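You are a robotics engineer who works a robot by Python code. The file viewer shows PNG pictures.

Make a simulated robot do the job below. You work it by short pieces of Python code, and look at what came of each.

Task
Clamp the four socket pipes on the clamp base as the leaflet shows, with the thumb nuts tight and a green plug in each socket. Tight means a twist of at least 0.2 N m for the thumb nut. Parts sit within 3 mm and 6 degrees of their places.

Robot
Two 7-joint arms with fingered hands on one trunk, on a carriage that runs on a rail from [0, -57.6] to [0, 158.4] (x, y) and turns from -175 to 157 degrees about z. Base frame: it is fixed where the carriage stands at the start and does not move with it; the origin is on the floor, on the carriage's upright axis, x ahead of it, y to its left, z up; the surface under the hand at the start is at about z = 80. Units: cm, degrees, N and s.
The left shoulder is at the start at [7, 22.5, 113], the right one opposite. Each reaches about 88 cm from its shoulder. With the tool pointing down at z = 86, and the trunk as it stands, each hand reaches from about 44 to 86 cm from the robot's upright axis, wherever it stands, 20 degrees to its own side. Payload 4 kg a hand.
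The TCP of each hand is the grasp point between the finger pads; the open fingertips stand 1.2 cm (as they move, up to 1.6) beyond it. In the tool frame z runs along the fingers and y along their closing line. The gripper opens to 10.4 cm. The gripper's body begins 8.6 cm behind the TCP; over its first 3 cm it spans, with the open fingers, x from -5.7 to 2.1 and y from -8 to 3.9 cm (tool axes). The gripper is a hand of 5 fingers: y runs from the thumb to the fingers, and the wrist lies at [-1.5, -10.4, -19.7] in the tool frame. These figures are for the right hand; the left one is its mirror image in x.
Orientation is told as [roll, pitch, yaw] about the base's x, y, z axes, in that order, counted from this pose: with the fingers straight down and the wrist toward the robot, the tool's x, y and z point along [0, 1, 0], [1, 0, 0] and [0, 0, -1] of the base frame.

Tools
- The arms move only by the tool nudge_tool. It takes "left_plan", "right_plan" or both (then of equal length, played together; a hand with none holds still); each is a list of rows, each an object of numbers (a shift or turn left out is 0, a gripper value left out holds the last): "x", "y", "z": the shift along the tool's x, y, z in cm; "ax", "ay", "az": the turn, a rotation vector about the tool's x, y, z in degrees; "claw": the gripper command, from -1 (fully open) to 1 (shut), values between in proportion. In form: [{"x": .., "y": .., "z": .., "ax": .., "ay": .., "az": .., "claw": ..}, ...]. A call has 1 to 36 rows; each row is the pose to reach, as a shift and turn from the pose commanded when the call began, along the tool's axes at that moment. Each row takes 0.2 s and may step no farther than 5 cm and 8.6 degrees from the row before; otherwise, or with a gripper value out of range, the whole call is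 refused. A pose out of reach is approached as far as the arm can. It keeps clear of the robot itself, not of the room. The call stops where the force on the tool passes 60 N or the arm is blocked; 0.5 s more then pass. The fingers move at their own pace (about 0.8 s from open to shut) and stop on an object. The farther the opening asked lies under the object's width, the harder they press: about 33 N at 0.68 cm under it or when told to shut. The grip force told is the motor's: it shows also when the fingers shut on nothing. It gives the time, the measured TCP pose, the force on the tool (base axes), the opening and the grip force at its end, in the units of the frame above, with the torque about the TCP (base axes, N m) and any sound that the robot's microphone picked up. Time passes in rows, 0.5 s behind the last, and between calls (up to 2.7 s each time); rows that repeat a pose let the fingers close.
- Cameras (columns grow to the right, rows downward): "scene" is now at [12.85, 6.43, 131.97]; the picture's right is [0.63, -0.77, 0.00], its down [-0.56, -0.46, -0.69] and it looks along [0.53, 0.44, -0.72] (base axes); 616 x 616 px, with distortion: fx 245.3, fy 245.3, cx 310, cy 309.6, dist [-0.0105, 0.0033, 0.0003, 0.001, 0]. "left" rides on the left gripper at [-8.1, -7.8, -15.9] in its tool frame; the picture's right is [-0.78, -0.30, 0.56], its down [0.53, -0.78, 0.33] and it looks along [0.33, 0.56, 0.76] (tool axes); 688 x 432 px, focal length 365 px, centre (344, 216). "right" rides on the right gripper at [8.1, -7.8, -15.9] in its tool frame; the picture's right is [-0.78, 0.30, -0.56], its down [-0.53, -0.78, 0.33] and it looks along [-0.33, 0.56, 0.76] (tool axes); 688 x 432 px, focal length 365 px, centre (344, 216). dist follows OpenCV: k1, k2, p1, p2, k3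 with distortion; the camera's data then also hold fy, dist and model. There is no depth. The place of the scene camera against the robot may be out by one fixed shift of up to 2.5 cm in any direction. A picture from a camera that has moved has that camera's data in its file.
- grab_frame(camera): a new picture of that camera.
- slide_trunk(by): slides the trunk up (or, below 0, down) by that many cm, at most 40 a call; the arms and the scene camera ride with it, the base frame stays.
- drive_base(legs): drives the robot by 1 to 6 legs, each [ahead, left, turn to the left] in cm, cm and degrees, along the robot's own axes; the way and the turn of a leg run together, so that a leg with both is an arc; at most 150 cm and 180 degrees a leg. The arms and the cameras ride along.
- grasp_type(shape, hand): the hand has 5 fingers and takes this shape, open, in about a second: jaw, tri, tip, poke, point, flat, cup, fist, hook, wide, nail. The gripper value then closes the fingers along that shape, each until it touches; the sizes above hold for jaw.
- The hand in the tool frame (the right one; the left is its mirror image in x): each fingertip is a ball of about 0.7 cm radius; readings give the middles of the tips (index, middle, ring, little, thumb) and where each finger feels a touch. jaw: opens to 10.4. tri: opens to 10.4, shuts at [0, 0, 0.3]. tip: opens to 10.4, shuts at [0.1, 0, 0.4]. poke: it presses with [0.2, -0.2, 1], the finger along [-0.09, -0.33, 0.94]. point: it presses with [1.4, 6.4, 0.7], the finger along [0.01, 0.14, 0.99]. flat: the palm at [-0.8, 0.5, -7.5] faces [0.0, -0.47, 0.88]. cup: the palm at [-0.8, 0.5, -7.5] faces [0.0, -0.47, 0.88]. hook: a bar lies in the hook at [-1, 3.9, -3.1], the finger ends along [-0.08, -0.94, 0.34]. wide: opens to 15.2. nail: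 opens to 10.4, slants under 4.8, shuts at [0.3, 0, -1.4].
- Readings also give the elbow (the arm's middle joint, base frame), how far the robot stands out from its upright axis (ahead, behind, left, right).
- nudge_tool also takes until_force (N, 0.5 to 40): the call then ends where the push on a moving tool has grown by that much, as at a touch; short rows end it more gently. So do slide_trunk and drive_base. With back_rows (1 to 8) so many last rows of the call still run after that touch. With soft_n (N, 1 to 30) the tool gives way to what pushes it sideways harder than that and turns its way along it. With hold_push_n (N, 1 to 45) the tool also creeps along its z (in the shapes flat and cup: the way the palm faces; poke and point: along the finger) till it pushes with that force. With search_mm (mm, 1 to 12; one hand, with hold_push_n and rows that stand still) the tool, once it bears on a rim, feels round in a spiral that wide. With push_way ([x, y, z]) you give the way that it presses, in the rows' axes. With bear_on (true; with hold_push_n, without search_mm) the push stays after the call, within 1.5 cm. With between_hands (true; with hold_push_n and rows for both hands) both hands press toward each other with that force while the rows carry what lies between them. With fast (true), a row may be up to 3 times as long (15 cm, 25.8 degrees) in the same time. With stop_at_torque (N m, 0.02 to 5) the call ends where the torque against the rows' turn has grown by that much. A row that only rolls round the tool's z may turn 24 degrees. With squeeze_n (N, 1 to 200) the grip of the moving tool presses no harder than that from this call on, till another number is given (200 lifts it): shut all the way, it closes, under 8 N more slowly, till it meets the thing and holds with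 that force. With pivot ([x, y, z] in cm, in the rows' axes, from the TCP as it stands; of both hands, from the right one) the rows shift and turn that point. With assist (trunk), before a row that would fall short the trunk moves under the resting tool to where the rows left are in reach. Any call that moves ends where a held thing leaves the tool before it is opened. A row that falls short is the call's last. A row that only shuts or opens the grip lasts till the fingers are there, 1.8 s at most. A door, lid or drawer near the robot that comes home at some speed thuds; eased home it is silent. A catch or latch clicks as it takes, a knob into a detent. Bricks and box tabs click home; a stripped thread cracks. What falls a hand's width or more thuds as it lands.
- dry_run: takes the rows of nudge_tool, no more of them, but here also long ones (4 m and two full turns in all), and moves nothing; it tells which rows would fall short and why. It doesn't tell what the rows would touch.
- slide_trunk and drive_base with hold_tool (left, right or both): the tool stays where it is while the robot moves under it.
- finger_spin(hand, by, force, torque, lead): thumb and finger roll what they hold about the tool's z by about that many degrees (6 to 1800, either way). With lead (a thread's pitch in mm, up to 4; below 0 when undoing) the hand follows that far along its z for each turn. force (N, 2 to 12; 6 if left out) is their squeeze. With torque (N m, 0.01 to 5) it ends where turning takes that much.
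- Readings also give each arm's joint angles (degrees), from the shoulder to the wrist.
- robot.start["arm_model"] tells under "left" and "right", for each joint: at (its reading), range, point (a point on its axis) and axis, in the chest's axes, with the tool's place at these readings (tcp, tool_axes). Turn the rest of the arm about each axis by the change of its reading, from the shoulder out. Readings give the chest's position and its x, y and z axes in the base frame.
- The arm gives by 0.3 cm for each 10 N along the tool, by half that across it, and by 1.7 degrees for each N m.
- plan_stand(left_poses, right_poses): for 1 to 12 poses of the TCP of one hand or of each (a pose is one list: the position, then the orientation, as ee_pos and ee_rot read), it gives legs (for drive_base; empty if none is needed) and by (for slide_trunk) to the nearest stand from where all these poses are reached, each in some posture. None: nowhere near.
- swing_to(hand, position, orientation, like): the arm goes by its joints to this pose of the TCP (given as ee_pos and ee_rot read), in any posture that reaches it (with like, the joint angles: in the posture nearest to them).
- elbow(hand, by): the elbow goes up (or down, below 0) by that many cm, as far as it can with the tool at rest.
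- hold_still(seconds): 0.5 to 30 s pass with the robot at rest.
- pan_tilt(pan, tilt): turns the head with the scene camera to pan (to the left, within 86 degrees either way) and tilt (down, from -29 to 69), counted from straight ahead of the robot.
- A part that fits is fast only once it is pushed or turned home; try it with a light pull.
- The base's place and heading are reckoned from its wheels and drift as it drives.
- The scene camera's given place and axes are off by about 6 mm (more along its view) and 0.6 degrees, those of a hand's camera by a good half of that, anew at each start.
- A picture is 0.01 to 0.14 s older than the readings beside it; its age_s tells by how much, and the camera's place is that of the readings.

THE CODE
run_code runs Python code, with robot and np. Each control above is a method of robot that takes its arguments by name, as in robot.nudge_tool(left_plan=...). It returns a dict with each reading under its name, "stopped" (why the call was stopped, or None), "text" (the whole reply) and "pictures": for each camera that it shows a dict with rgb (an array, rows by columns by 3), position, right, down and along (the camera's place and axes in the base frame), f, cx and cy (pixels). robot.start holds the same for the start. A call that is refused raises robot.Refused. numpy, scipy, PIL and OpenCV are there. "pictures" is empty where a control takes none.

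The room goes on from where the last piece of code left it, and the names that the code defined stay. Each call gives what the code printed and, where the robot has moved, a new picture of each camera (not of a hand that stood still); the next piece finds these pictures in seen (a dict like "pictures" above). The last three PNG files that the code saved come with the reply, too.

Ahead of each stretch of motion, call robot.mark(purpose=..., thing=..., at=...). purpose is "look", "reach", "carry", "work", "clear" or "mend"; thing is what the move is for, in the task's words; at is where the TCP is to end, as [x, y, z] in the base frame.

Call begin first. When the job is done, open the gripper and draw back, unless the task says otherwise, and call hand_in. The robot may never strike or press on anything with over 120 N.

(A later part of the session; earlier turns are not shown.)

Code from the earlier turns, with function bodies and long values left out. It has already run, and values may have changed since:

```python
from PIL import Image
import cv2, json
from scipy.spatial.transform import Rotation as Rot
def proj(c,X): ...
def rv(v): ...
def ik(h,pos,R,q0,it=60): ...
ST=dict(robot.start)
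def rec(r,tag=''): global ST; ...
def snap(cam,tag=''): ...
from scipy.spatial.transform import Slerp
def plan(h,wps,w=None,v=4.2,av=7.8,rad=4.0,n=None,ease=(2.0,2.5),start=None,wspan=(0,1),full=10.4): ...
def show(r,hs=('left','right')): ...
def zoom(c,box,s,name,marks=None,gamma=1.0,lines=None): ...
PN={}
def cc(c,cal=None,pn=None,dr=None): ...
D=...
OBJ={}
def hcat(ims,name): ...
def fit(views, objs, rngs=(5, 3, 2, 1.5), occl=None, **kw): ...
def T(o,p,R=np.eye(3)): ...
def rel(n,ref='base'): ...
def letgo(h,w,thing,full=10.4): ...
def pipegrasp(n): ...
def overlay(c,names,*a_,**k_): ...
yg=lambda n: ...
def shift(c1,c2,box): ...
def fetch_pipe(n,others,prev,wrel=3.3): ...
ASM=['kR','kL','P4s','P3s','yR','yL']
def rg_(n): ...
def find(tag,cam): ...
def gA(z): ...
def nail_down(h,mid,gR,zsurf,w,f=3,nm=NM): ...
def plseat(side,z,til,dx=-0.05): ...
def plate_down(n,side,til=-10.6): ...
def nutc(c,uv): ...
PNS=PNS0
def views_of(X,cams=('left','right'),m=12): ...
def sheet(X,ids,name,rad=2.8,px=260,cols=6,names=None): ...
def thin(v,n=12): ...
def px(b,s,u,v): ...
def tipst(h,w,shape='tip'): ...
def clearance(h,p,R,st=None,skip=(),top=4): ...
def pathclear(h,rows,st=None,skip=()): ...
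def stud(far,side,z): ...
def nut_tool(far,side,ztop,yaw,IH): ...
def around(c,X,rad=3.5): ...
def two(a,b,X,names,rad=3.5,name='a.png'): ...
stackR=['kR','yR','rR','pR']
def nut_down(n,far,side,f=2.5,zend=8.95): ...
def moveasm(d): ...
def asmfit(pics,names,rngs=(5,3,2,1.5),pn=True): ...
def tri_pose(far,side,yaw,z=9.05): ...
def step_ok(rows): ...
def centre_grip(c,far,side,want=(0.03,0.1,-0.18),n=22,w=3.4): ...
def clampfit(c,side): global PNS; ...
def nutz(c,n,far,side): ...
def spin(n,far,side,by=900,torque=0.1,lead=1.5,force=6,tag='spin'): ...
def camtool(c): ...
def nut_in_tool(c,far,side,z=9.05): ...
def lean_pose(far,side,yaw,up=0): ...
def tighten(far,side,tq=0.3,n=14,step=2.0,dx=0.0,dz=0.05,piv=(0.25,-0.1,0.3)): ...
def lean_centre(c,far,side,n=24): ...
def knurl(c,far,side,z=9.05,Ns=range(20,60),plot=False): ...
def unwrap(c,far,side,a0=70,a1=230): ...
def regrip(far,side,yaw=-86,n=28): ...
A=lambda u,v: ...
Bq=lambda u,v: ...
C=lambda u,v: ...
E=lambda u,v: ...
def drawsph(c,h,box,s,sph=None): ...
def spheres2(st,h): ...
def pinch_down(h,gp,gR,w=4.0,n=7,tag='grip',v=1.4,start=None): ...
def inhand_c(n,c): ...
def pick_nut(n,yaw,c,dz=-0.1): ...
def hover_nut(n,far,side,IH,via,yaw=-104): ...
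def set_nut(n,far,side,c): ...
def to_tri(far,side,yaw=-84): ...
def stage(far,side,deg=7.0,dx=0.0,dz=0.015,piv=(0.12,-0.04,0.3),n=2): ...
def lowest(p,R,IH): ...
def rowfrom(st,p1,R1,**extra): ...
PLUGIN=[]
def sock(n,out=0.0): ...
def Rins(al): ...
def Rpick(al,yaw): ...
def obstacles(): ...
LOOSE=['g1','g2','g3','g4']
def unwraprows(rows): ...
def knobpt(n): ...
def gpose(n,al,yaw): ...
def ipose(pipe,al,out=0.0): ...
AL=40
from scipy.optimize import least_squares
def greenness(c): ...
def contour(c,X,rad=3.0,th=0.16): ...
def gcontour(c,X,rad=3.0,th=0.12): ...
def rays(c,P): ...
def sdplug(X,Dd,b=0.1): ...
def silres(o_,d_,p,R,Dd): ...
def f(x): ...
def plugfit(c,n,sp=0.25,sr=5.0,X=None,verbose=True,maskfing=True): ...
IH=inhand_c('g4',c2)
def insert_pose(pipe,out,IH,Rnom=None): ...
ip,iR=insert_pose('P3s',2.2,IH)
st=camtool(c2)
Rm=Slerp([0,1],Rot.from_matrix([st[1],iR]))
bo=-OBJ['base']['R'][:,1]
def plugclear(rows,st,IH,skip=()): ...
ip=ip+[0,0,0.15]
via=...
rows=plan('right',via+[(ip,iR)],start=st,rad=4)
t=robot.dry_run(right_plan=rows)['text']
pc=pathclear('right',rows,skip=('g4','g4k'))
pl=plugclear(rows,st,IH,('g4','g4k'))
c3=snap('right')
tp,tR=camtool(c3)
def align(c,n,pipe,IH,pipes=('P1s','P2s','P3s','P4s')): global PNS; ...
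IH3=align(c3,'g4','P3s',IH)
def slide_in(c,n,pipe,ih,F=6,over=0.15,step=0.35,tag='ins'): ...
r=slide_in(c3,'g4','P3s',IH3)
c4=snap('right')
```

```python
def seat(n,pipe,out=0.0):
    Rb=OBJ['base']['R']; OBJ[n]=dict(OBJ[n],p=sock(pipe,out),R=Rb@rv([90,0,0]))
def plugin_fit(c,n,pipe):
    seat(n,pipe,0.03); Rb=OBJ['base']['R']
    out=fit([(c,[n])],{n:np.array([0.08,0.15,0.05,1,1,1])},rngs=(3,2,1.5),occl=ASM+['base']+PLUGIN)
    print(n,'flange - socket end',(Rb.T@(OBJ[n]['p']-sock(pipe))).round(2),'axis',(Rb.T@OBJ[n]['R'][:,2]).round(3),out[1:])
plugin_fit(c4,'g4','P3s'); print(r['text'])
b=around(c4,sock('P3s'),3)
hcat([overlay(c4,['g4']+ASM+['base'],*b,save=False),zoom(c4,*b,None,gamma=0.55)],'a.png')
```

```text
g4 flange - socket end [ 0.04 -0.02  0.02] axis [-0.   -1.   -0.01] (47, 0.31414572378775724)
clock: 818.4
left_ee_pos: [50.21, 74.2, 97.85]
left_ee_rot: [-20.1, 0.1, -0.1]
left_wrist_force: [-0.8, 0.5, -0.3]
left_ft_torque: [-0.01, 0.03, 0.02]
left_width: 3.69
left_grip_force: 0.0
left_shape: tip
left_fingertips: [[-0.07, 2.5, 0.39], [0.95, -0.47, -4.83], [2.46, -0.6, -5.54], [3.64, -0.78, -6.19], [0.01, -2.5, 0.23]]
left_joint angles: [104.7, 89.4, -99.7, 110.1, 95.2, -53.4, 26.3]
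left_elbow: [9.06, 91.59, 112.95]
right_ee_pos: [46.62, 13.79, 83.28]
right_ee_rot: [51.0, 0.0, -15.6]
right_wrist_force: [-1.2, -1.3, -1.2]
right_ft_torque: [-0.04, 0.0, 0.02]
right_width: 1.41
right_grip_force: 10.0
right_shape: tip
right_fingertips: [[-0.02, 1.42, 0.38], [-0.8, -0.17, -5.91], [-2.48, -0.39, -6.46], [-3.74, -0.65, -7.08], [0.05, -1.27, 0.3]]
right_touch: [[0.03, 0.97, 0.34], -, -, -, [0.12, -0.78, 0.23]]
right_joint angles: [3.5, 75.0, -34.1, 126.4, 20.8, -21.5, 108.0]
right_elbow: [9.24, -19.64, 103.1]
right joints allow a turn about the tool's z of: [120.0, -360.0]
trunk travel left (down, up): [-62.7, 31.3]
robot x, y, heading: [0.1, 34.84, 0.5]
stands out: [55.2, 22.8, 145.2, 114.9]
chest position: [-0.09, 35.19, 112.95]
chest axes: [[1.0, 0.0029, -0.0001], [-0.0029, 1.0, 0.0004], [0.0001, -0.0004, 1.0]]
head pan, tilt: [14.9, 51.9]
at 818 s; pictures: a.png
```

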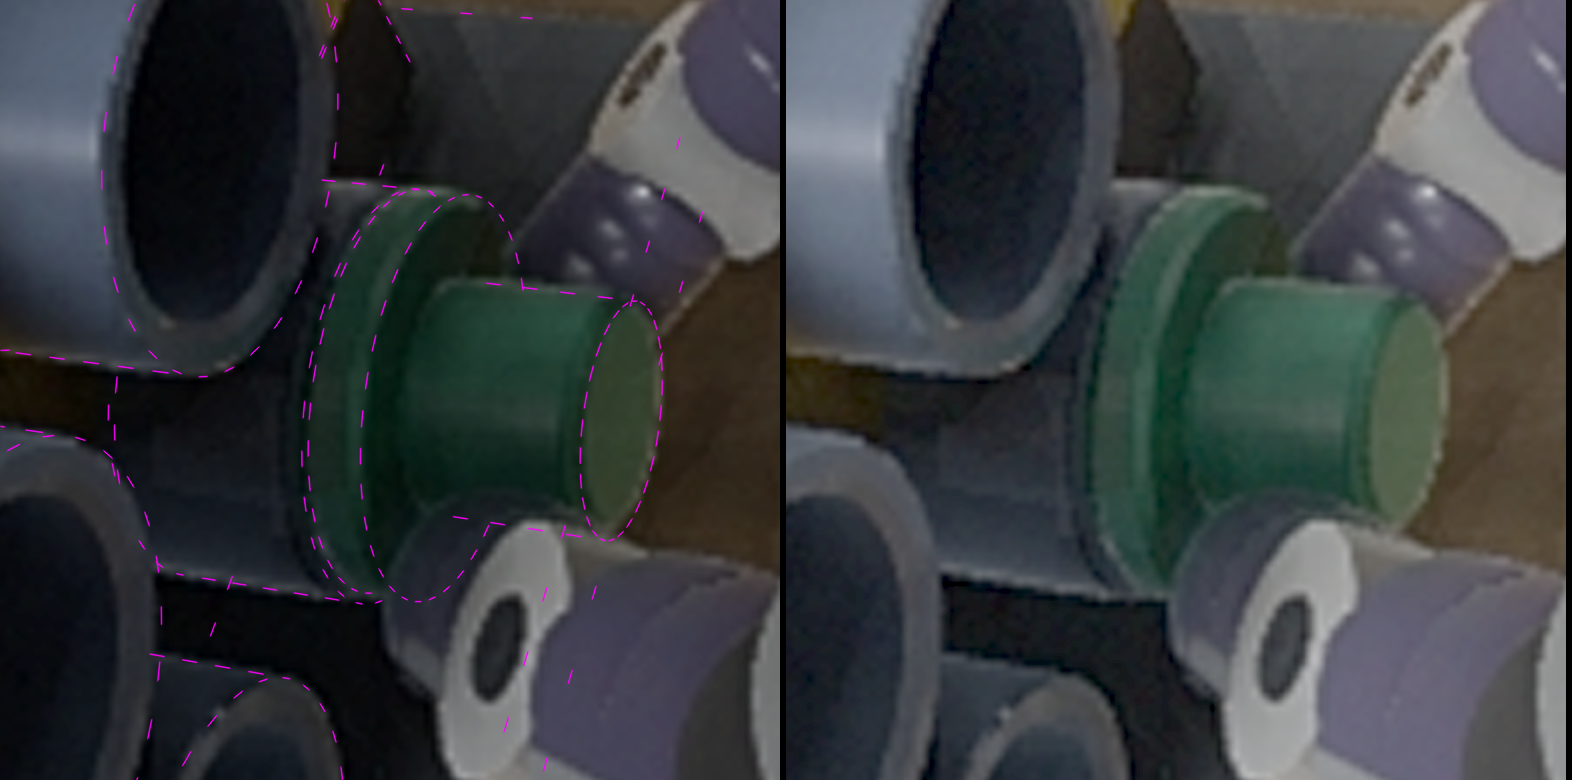

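```python
def press_home(c,F=6,d=0.6):
    st=camtool(c); b=-OBJ['base']['R'][:,1]
    rows=[rowfrom(st,st[0]-b*o,st[1]) for o in np.arange(0.12,d+1e-6,0.12)]
    robot.mark(purpose='work',thing='green plug',at=[float(a) for a in st[0]])
    r=rec(robot.nudge_tool(right_plan=rows,until_force=F),'press'); show(r,('right',)); print('F in base axes',(OBJ['base']['R'].T@r['right_wrist_force']).round(1)); return r
def cfix(c):
    global PNS
    PN.pop(c['id'],None); old=PNS.copy(); PNS=old*2
    print(fit([(c,stackR+['base']+[m for m in ASM if m[0]=='n'])],{},rngs=(7,5,3,2,1.5),occl=ASM+['base']+list(set(PLUGIN)),pns=[c['id']])[1:],PN[c['id']].round(2)); PNS=old
r=press_home(c4,6,0.6)
PLUGIN.append('g4')
c5=snap('right'); cfix(c5); plugin_fit(c5,'g4','P3s'); print(np.round(ST['right_fingertips'],2)[[0,4]], (OBJ['base']['R'].T@(camtool(c5)[0]-camtool(c4)[0])).round(2))
b=around(c5,sock('P3s'),3.5)
hcat([overlay(c5,['g4']+ASM+['base'],*b,save=False),zoom(c5,*b,None,gamma=0.55)],'a.png')
```

```text
t 820.0 stopped: stopped in row 5 (right hand): the force on the tool changed by as much as was asked; the commanded pose now lies on the row's line, as far along as the tool got
right [46.81, 13.92, 83.1] [50.9, 0.0, -15.8] F [-2.5, -2.2, -2.3] T [0.0, 0.0, -0.02] w 1.41 g 10.2 q [3.9, 74.5, -34.3, 126.3, 21.0, -21.9, 107.6]
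   right_touch : [[0.15, 0.98, 0.49], None, None, None, [0.04, -0.82, 0.25]]
   right joints allow a turn about the tool's z of : [120.0, -360.0]
   heard : snap
   stopped in row 5 (right hand) : the force on the tool changed by as much as was asked; the commanded pose now lies on the row's line, as far along as the tool got
F in base axes [-1.9 -2.7 -2.3]
(453, 0.577430627256972) [ 0.11  0.12 -0.05  0.17 -0.05  0.09]
g4 flange - socket end [0.01 0.07 0.01] axis [-0.01 -1.    0.  ] (38, 0.3043950744494993)
[[-0.02  1.42  0.38]
 [ 0.05 -1.27  0.3 ]] [ 0.05  0.23 -0.14]
at 820 s; pictures: scene, a.png
```

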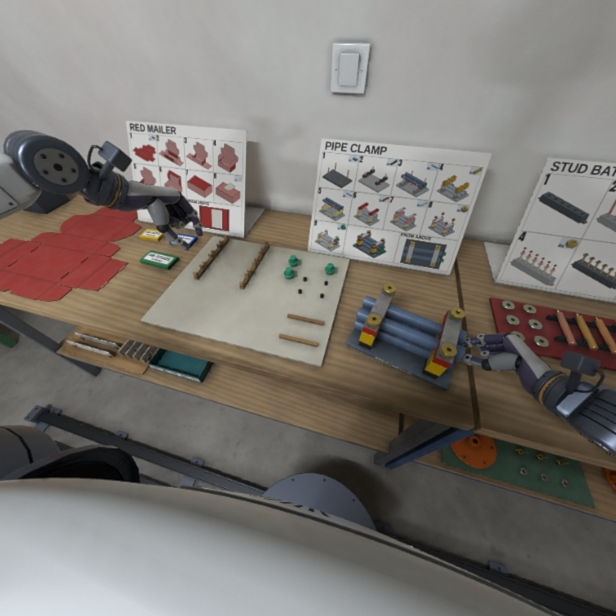

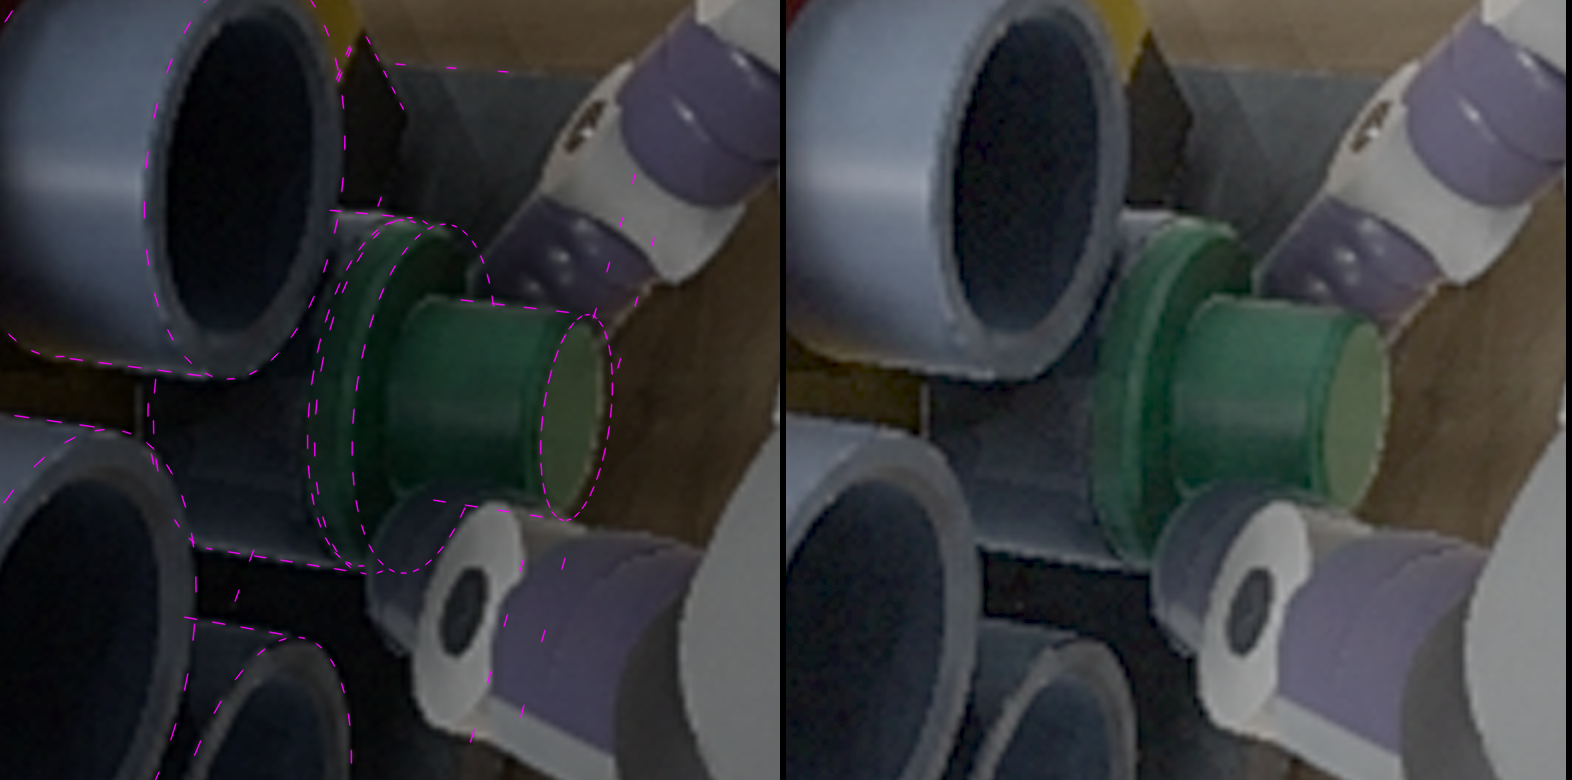

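```python
cfix(c4); cfix(c3)
X=T(OBJ['P3s'],[0,0,0])[0]
def rect(c,X0,ex,ey,w,h,s=120,gamma=0.5):
    u=(np.arange(int(w*s))/s-w/2); v=(np.arange(int(h*s))/s-h/2)
    P=X0+u[None,:,None]*ex+v[:,None,None]*ey; uv=proj(cc(c),P.reshape(-1,3)).reshape(len(v),len(u),2).astype(np.float32)
    im=cv2.remap(c['rgb'],uv[...,0],uv[...,1],cv2.INTER_CUBIC); return (255*(im/255.)**gamma).astype(np.uint8)
def cylview(c,n,y0=-7.6,y1=-12.6,s=150,gamma=0.5,ang=(-60,110)):
    b=OBJ['base']; pr=rel(n)[0]; ys=np.arange(y0,y1,-1/s); an=np.radians(np.linspace(*ang,260))
    P=np.stack(np.broadcast_arrays(pr[0]-D['KR']*np.sin(an)[:,None],ys[None,:],pr[2]+D['KR']*np.cos(an)[:,None]),-1)
    uv=proj(cc(c),(P.reshape(-1,3)@b['R'].T+b['p'])).reshape(len(an),len(ys),2).astype(np.float32)
    im=cv2.remap(c['rgb'],uv[...,0],uv[...,1],cv2.INTER_CUBIC); im=(255*(im/255.)**gamma).astype(np.uint8)
    for y in np.arange(-8,-12.6,-0.5):
        x=int((y0-y)*s); cv2.line(im,(x,0),(x,12),(255,255,0),1); cv2.line(im,(x,248),(x,260),(255,255,0),1); cv2.putText(im,'%.1f'%y,(x-18,26),0,0.4,(255,255,0),1)
    return im
Image.fromarray(np.vstack([np.hstack([cylview(c,'P3s',ang=(-30,120)),cylview(c,'P1s',ang=(-30,120))]) for c in(c3,c4,c5)])).save('a.png')
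```

```text
(472, 0.5448845659791746) [ 0.09  0.1  -0.03  0.06  0.03 -0.05]
(488, 0.47785752696454076) [ 0.1   0.07  0.02 -0.03 -0.01  0.02]
at 820 s; pictures: a.png
```

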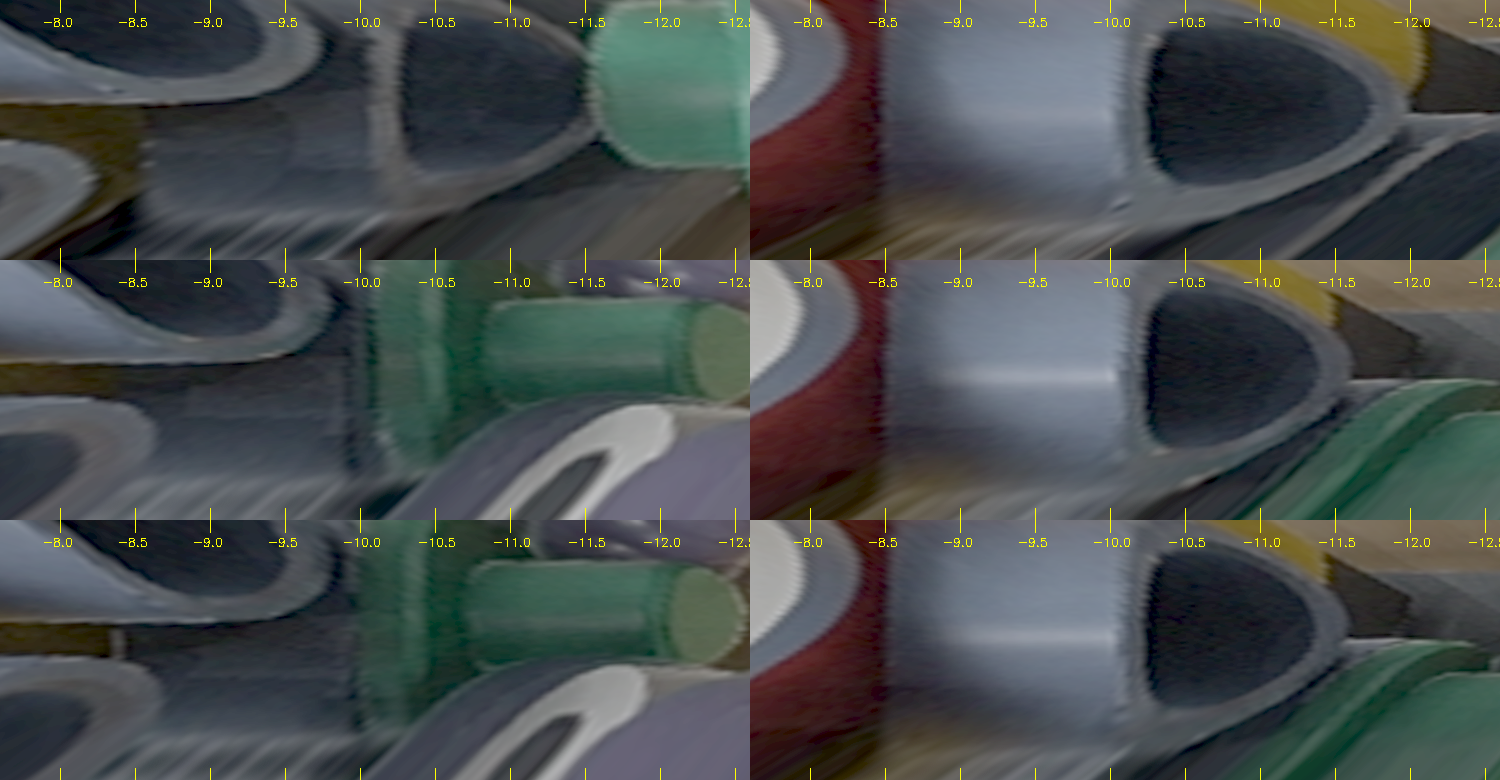

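```python
def tug(c,d,lat=(0,0),F=7):
    st=camtool(c); Rb=OBJ['base']['R']
    rows=[rowfrom(st,st[0]+Rb@np.array([lat[0],-d,lat[1]])*f,st[1]) for f in (0.4,0.75,1.0)]
    robot.mark(purpose='work',thing='green plug',at=[float(a) for a in st[0]-Rb[:,1]*d])
    r=rec(robot.nudge_tool(right_plan=rows,until_force=F),'tug'); show(r,('right',)); print('F in base axes',(Rb.T@r['right_wrist_force']).round(1)); return r
r=tug(c5,0.3,(-0.04,-0.04))
c6=snap('right'); cfix(c6); print((OBJ['base']['R'].T@(camtool(c6)[0]-camtool(c5)[0])).round(2))
Image.fromarray(np.vstack([np.hstack([cylview(c,'P3s',ang=(-30,120)),cylview(c,'P1s',ang=(-30,120))]) for c in(c3,c5,c6)])).save('a.png')
```

```text
t 820.8 stopped: None
right [46.62, 13.86, 83.17] [50.9, 0.0, -15.5] F [0.4, 0.2, -3.1] T [-0.03, -0.01, 0.03] w 1.4 g 9.6 q [3.3, 74.9, -33.9, 126.4, 20.8, -21.5, 108.0]
   right_touch : [[0.14, 1.02, 0.35], None, None, None, [0.13, -0.76, 0.27]]
   right joints allow a turn about the tool's z of : [120.0, -360.0]
F in base axes [ 0.3  0.3 -3.1]
(459, 0.5956889704963223) [ 0.14  0.09 -0.02  0.08 -0.05 -0.06]
[-0.06 -0.07  0.04]
at 821 s; pictures: scene, a.png
```

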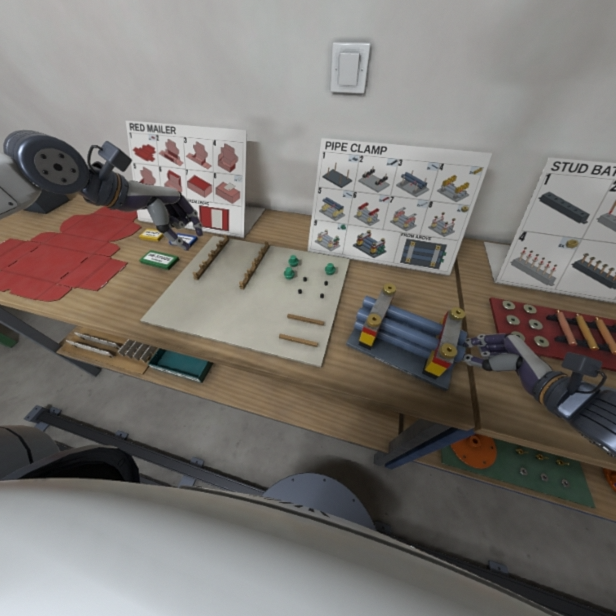

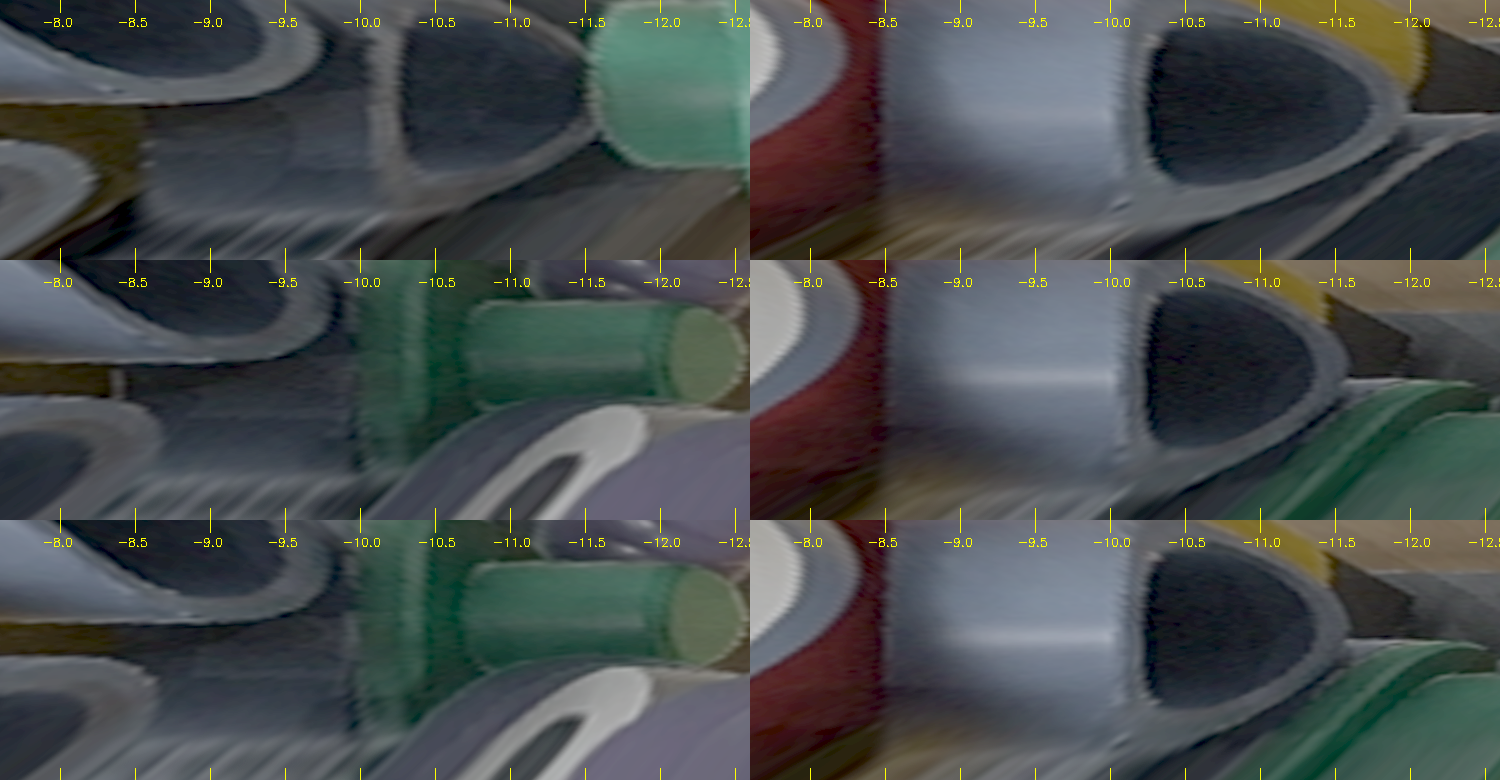

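```python
r=tug(c6,0.3,(0,-0.08))
c7=snap('right'); cfix(c7); print((OBJ['base']['R'].T@(camtool(c7)[0]-camtool(c6)[0])).round(2))
Image.fromarray(np.vstack([np.hstack([cylview(c,'P3s',ang=(-30,120)),cylview(c,'P1s',ang=(-30,120))]) for c in(c3,c6,c7)])).save('a.png')
```

```text
t 821.8 stopped: None
right [46.49, 13.46, 83.02] [50.9, -0.1, -15.5] F [0.2, 0.1, -0.9] T [0.0, 0.01, 0.0] w 1.4 g 10.0 q [2.4, 75.5, -33.4, 126.2, 20.4, -20.6, 108.5]
   right_touch : [[0.09, 0.97, 0.29], None, None, None, [0.18, -0.81, 0.14]]
   right joints allow a turn about the tool's z of : [120.0, -360.0]
F in base axes [ 0.2  0.1 -0.9]
(477, 0.6210182873698198) [ 0.14  0.08 -0.02 -0.01 -0.07  0.03]
[-0.01 -0.41 -0.04]
at 822 s; pictures: scene, right, a.png
```

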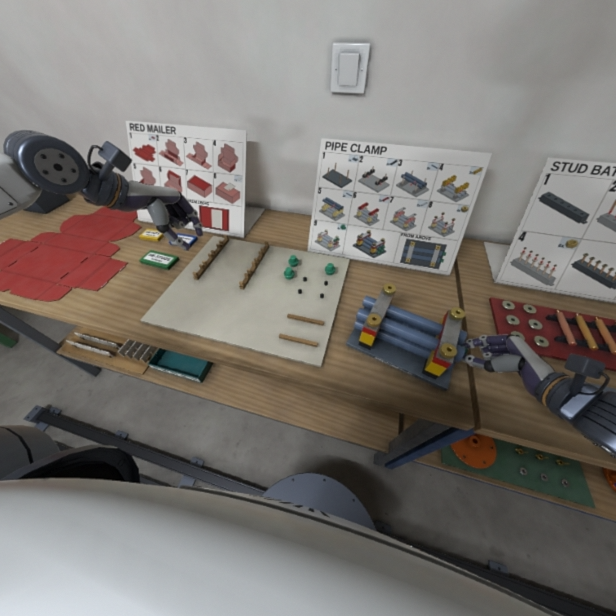

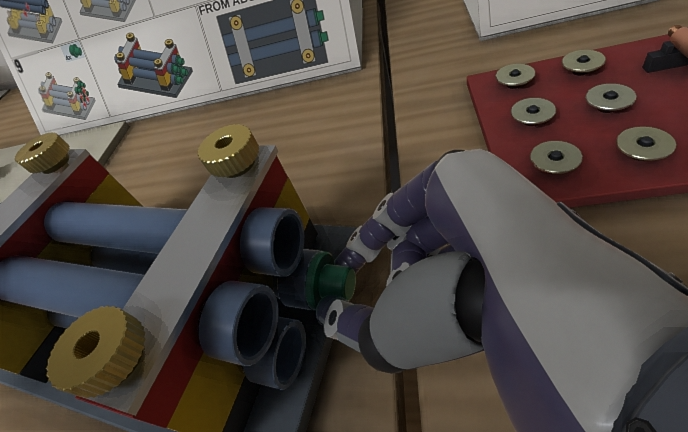

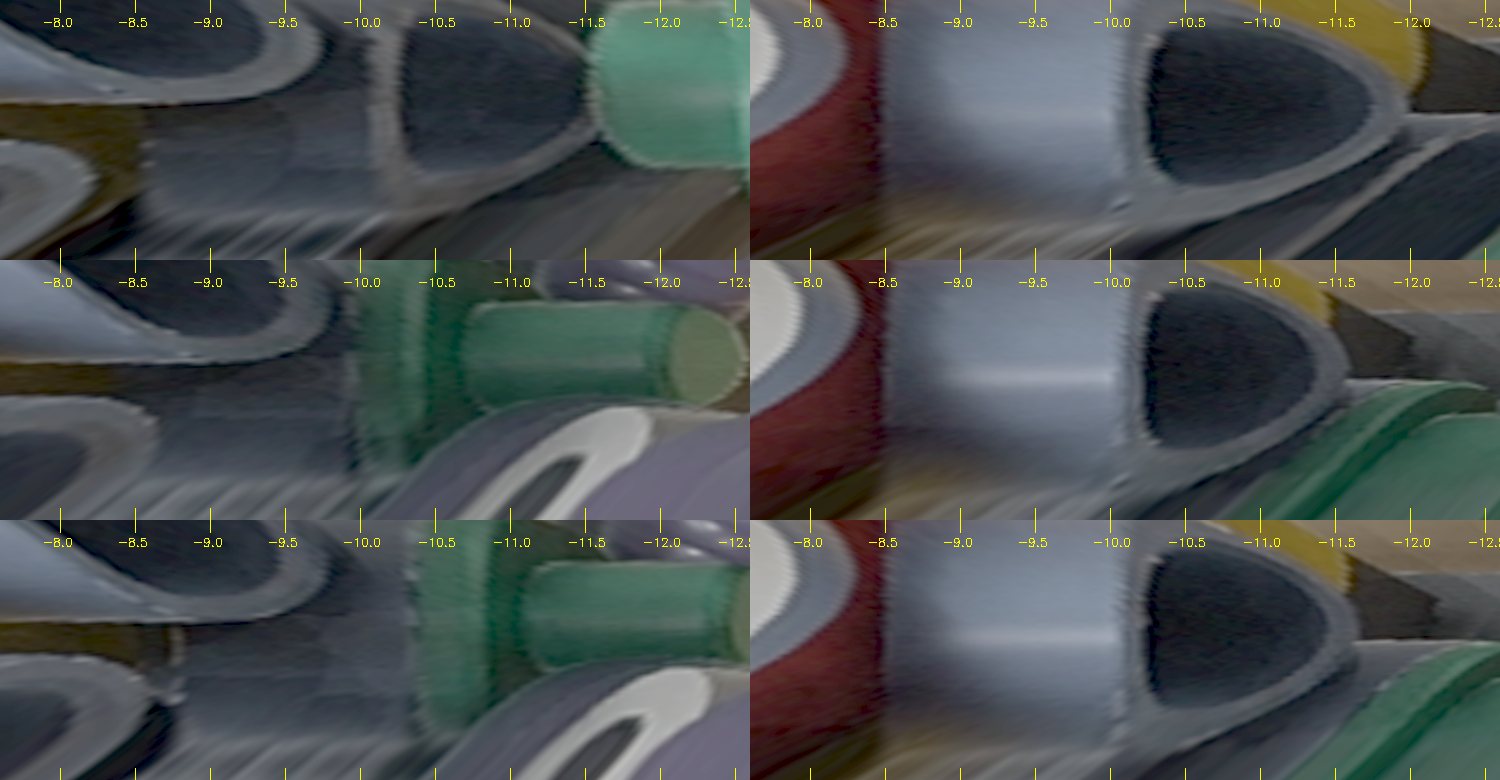

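```python
r=tug(c7,-0.21,(0,-0.02))
c8=snap('right'); cfix(c8); print((OBJ['base']['R'].T@(camtool(c8)[0]-camtool(c7)[0])).round(2))
Image.fromarray(np.vstack([np.hstack([cylview(c,'P3s',ang=(-30,120)),cylview(c,'P1s',ang=(-30,120))]) for c in(c3,c7,c8)])).save('a.png')
```

```text
t 822.7 stopped: None
right [46.54, 13.65, 83.15] [50.9, 0.0, -15.5] F [-0.4, -0.2, -0.2] T [0.01, -0.03, 0.02] w 1.4 g 9.6 q [3.0, 75.0, -33.8, 126.1, 20.7, -21.1, 108.0]
   right_touch : [[0.11, 0.98, 0.33], None, None, None, [0.1, -0.82, 0.24]]
   right joints allow a turn about the tool's z of : [120.0, -360.0]
F in base axes [-0.3 -0.3 -0.2]
(471, 0.5622625121590195) [ 0.1   0.03  0.06 -0.13 -0.02  0.01]
[ 0.01  0.23 -0.01]
at 823 s; pictures: scene, a.png
```

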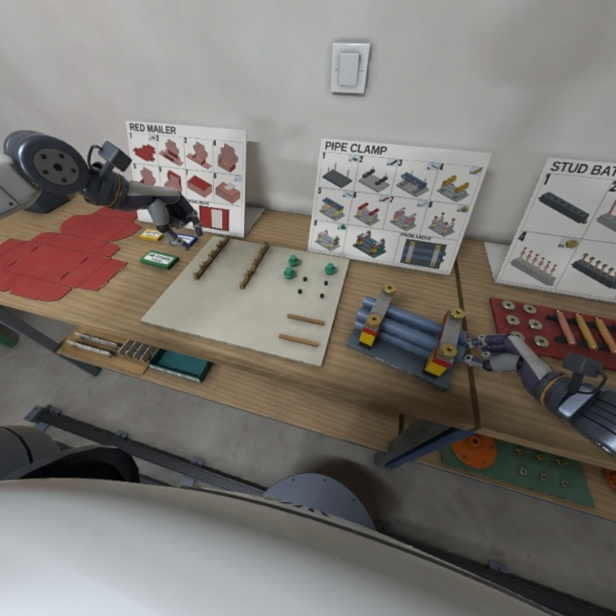

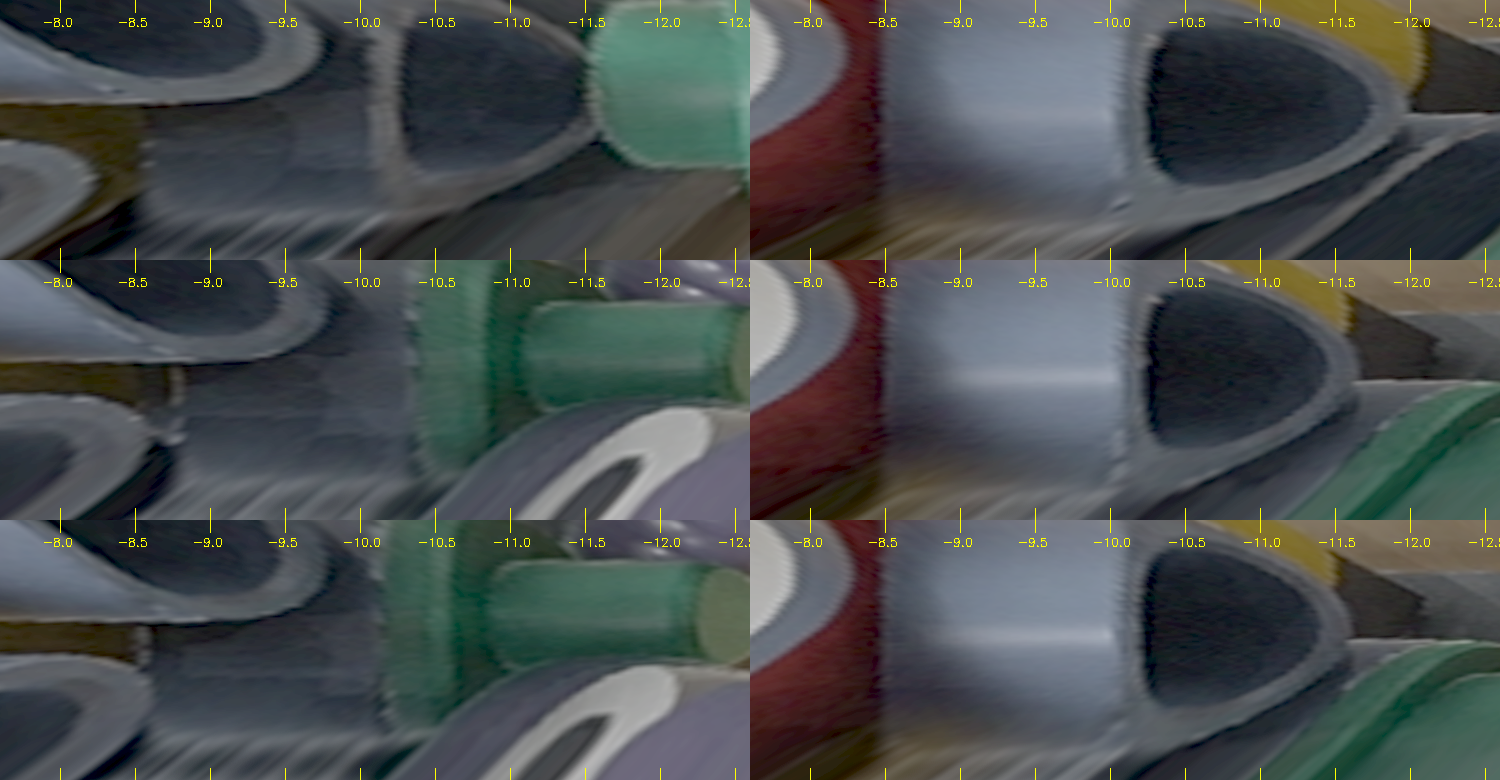

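```python
def setpipe(n,ysh):
    b=OBJ['base']; pr=rel(n)[0]; pr[1]=ysh; OBJ[n]=dict(OBJ[n],p=b['p']+b['R']@pr)
setpipe('P3s',-8.58); seat('g4','P3s')
for n in ASM: print(n,rel(n)[0].round(2),end='; ')
letgo('right',2.7,'green plug')
c9=snap('right'); cfix(c9); print(np.round(ST['right_fingertips'],2)[[0,4]])
Image.fromarray(np.vstack([np.hstack([cylview(c,'P3s',ang=(-30,120)),cylview(c,'P1s',ang=(-30,120))]) for c in(c8,c9)])).save('a.png')
st=camtool(c9)
for yaw in (45,55,60,65,75):
    p,R=gpose('g3',AL,yaw); q,e,m=ik('right',p-np.array(ST['chest position']),R,[68,4,-82,70,15,-84,33])
    print(yaw,clearance('right',p,R,tipst('right',3.2),skip=('g3','g3k'),top=3),q.round(0),round(e,2),round(m,1))
```

```text
kR [-0.05 -6.92  1.82]; kL [-0.07  7.05  1.87]; P4s [-2.01 -8.71  1.87]; P3s [ 2.01 -8.58  1.88]; yR [-0.06 -6.96  5.46]; yL [-0.07  7.04  5.48]; P2s [-2.05 -8.7   5.46]; P1s [ 1.96 -8.51  5.47]; rR [-0.05 -6.99  7.21]; rL [-0.02  7.01  7.25]; pL [-0.04  7.02  7.69]; pR [-0.   -7.05  7.69]; n2s [-4.82 -7.    9.06]; n1s [ 4.81 -7.    9.05]; n3s [4.77 7.   9.12]; n4s [-4.82  6.99  9.08]; t 824.1 stopped: None
right [46.55, 13.64, 83.17] [50.9, 0.0, -15.5] F [-0.5, 0.5, -0.7] T [0.04, 0.01, 0.02] w 2.87 g 0.1 q [3.0, 75.0, -33.8, 126.2, 20.7, -21.1, 108.0]
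   left_mean force : [-0.13, 0.02, 0.12]
   right_mean force : [0.1, 0.03, -0.29]
   right joints allow a turn about the tool's z of : [120.0, -360.0]
(469, 0.5961025861984288) [ 0.1   0.03  0.05 -0.07 -0.04  0.02]
[[ 0.18  2.08  0.39]
 [-0.06 -2.2   0.27]]
45 [(1.54, 'mat', [0.0, -2.4, 0.3]), (1.54, 'peg', [0.0, -2.6, -0.5]), (2.34, 'table', [0.0, -2.4, 0.3])] [ 67.  -5. -82.  69.  15. -73.  21.] 0.0 18.0
55 [(1.54, 'mat', [0.0, -2.4, 0.3]), (1.87, 'peg', [0.0, -2.6, -0.5]), (2.34, 'table', [0.0, -2.4, 0.3])] [ 65.  -0. -80.  74.  17. -67.  12.] 0.0 22.5
60 [(1.54, 'mat', [0.0, -2.4, 0.3]), (2.04, 'peg', [0.0, -2.9, -1.2]), (2.34, 'table', [0.0, -2.4, 0.3])] [ 65.   2. -79.  76.  19. -63.   7.] 0.0 24.6
65 [(1.54, 'mat', [0.0, -2.4, 0.3]), (2.22, 'peg', [0.0, -2.9, -1.2]), (2.34, 'table', [0.0, -2.4, 0.3])] [ 64.   3. -78.  78.  21. -59.   2.] 0.0 26.5
75 [(1.54, 'mat', [0.0, -2.4, 0.3]), (2.34, 'table', [0.0, -2.4, 0.3]), (2.61, 'peg', [0.0, -2.9, -1.2])] [ 64.   7. -77.  79.  29. -52. -10.] 0.0 29.9
at 824 s; pictures: scene, right, a.png
```

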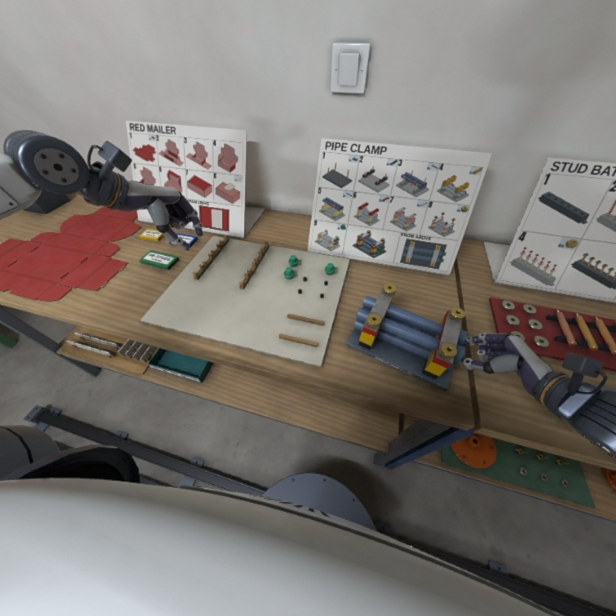

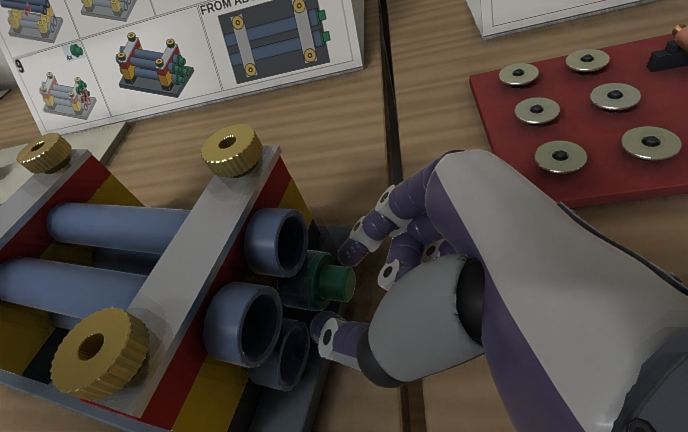

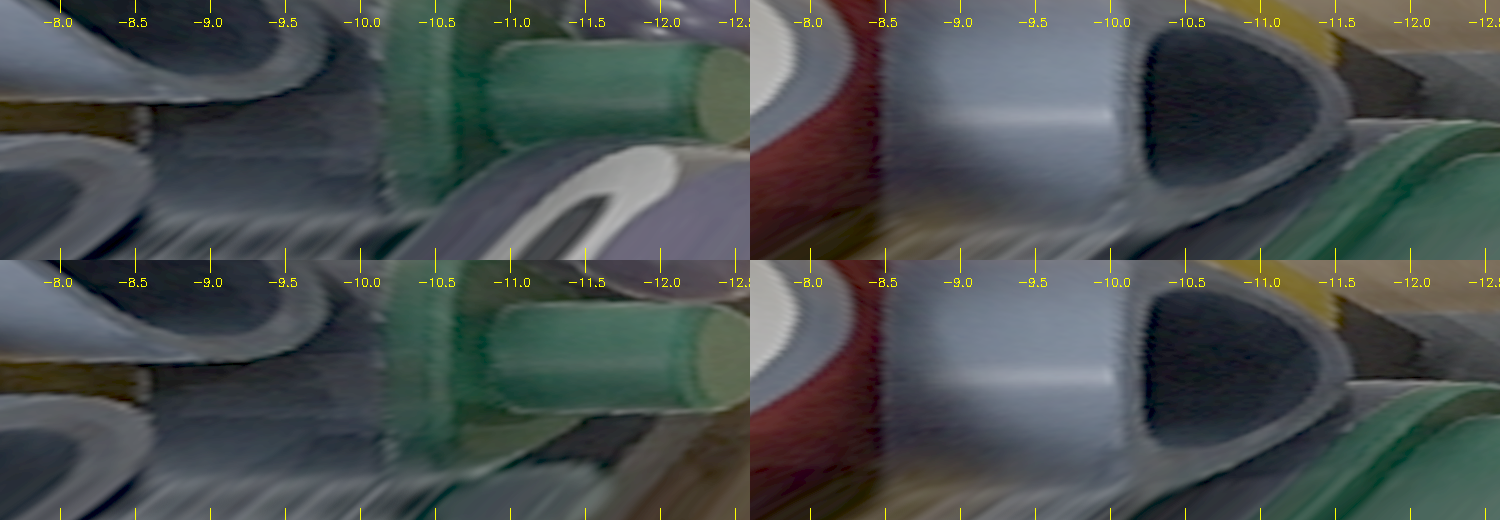

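```python
def to_plug(c,n,yaw,far=np.array([60,22,97.]),run=True):
    st=camtool(c); bo=-OBJ['base']['R'][:,1]
    gp,gR=gpose(n,AL,yaw); pre=gp+np.array([0,0,2.4])-gR[:,2]*1.2
    Rm=Slerp([0,1],Rot.from_matrix([st[1],gR]))
    zt=max(st[0][2]+5,93)
    via=[(st[0]+bo*3.2+[0,0,0.6],st[1]),(np.r_[(st[0]+bo*4.5)[:2]+[3,0],zt],Rm(0.15).as_matrix()),(far,Rm(0.5).as_matrix()),(pre+np.array([-1.5,-1.5,5.5]),Rm(0.96).as_matrix())]
    rows=plan('right',via+[(pre,gR)],start=st,rad=4,w=3.2,wspan=(0.2,0.25))
    t=robot.dry_run(right_plan=rows)['text']; pc=pathclear('right',rows,skip=(n,n+'k'))
    print(len(rows),t[:200]); print(pc); print([clearance('right',st[0]+st[1]@np.array([r[a] for a in'xyz']),st[1]@rv([r[a] for a in('ax','ay','az')]),skip=(n,n+'k'),top=1)[0][:2] for r in rows])
    return rows,gp,gR,t.startswith('every')
rows,gp,gR,ok=to_plug(c9,'g3',60)
```

```text
19 every row is in reach
right fingertips at the last pose, as now bent (base frame): [[65.4, 48.8, 86.4], [61.9, 47.9, 91.0], [62.4, 47.3, 92.6], [62.7, 47.0, 94.0], [63.2, 45.1, 86.5]]
[(0.69, 'g4k', 0, [0.2, 2.1, 0.4]), (1.81, 'base', 0, [-0.1, -2.2, 0.3]), (1.81, 'sockets', 0, [-0.1, -2.2, 0.3]), (1.86, 'pipes', 0, [-0.1, -2.2, 0.3])]
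[(0.69, 'g4k'), (2.27, 'g4k'), (3.97, 'sockets'), (4.57, 'sockets'), (4.1, 'nut'), (2.81, 'nut'), (3.36, 'nut'), (4.8, 'nut'), (6.9, 'nut'), (7.53, 'nut'), (5.77, 'nut'), (5.0, 'nut'), (4.88, 'nut'), (6.21, 'nut'), (8.02, 'pipes'), (8.66, 'pipes'), (7.1, 'peg'), (4.9, 'peg'), (4.15, 'peg')]
at 824 s; pictures: scene
```

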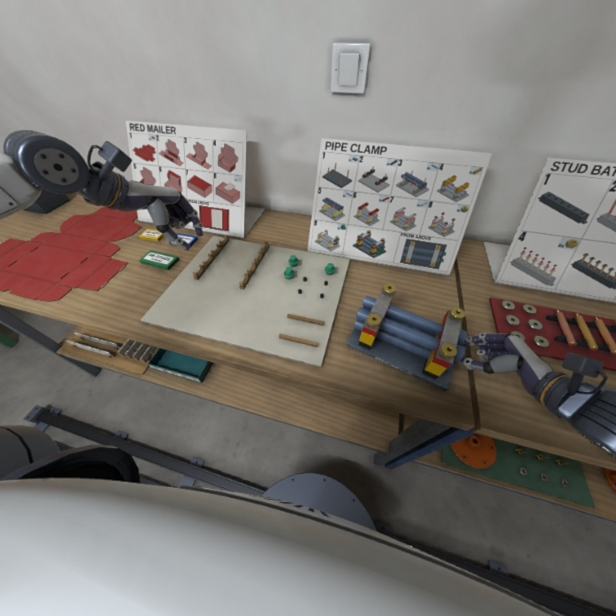

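```python
def to_plug(c,n,yaw,far=np.array([60,21,98.])):
    st=camtool(c); bo=-OBJ['base']['R'][:,1]
    gp,gR=gpose(n,AL,yaw); pre=gp+np.array([0,0,2.4])-gR[:,2]*1.2
    Rm=Slerp([0,1],Rot.from_matrix([st[1],gR]))
    via=[(st[0]+bo*3.4+[0,0,0.6],st[1]),(np.r_[(st[0]+bo*4.5)[:2]+[3,0],94.5],Rm(0.15).as_matrix()),(far,Rm(0.5).as_matrix()),(pre+np.array([-1.5,-1.5,5.5]),Rm(0.96).as_matrix())]
    rows=plan('right',via+[(pre,gR)],start=st,rad=4,w=3.2,wspan=(0.2,0.25))
    t=robot.dry_run(right_plan=rows)['text']
    cl_=[clearance('right',st[0]+st[1]@np.array([r[a] for a in'xyz']),st[1]@rv([r[a] for a in('ax','ay','az')]),skip=(n,n+'k'),top=1)[0][:2] for r in rows]
    print(len(rows),t[:22],cl_)
    assert t.startswith('every') and min(d for d,_ in cl_[2:])>2.5
    robot.mark(purpose='reach',thing='green plug',at=[float(a) for a in gp])
    r=rec(robot.nudge_tool(right_plan=rows),n+'pre'); show(r,('right',))
    return snap('right')
def standfit(c,n,zs=0.06):
    o0=dict(OBJ[n]); C=gcontour(c,o0['p']); ro=rays(c,C)
    f=lambda y:np.r_[silres(*ro,o0['p']+(y-10)*0.1,np.eye(3),D)*0.5,(y-10)*0.1/np.array([0.4,0.4,zs])*1.0]
    s=least_squares(f,np.ones(3)*10,loss='soft_l1',f_scale=0.3,diff_step=2e-3); OBJ[n]=dict(o0,p=o0['p']+(s.x-10)*0.1)
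    print(n,OBJ[n]['p'].round(2),'shift',((s.x-10)*0.1).round(2),'med',np.median(np.abs(s.fun[:-3])*2).round(2))
c1=to_plug(c9,'g3',60)
standfit(c1,'g3')
Image.fromarray(overlay(c1,['g3'],*around(c1,OBJ['g3']['p'],4.5),save=False)).save('a.png')
```

```text
19 every row is in reach
 [(0.71, 'g4k'), (2.48, 'g4k'), (4.08, 'sockets'), (5.5, 'sockets'), (5.29, 'nut'), (4.25, 'nut'), (4.39, 'nut'), (5.58, 'nut'), (7.14, 'nut'), (8.69, 'nut'), (6.77, 'nut'), (5.59, 'nut'), (5.09, 'nut'), (6.13, 'nut'), (8.07, 'pipes'), (8.7, 'pipes'), (7.16, 'peg'), (4.92, 'peg'), (4.15, 'peg')]
t 828.3 stopped: None
right [64.16, 47.08, 86.69] [-40.0, 0.2, 60.1] F [-0.3, 0.7, 0.0] T [0.05, 0.0, -0.01] w 3.25 g 0.2 q [69.0, 2.2, -80.0, 80.0, 22.6, -66.8, 9.0]
   right joints allow a turn about the tool's z of : [80.0, -80.0]
g3 [65.39 46.4  82.12] shift [ 0.3  -0.14  0.  ] med 0.14
at 828 s; pictures: scene, right, a.png
```

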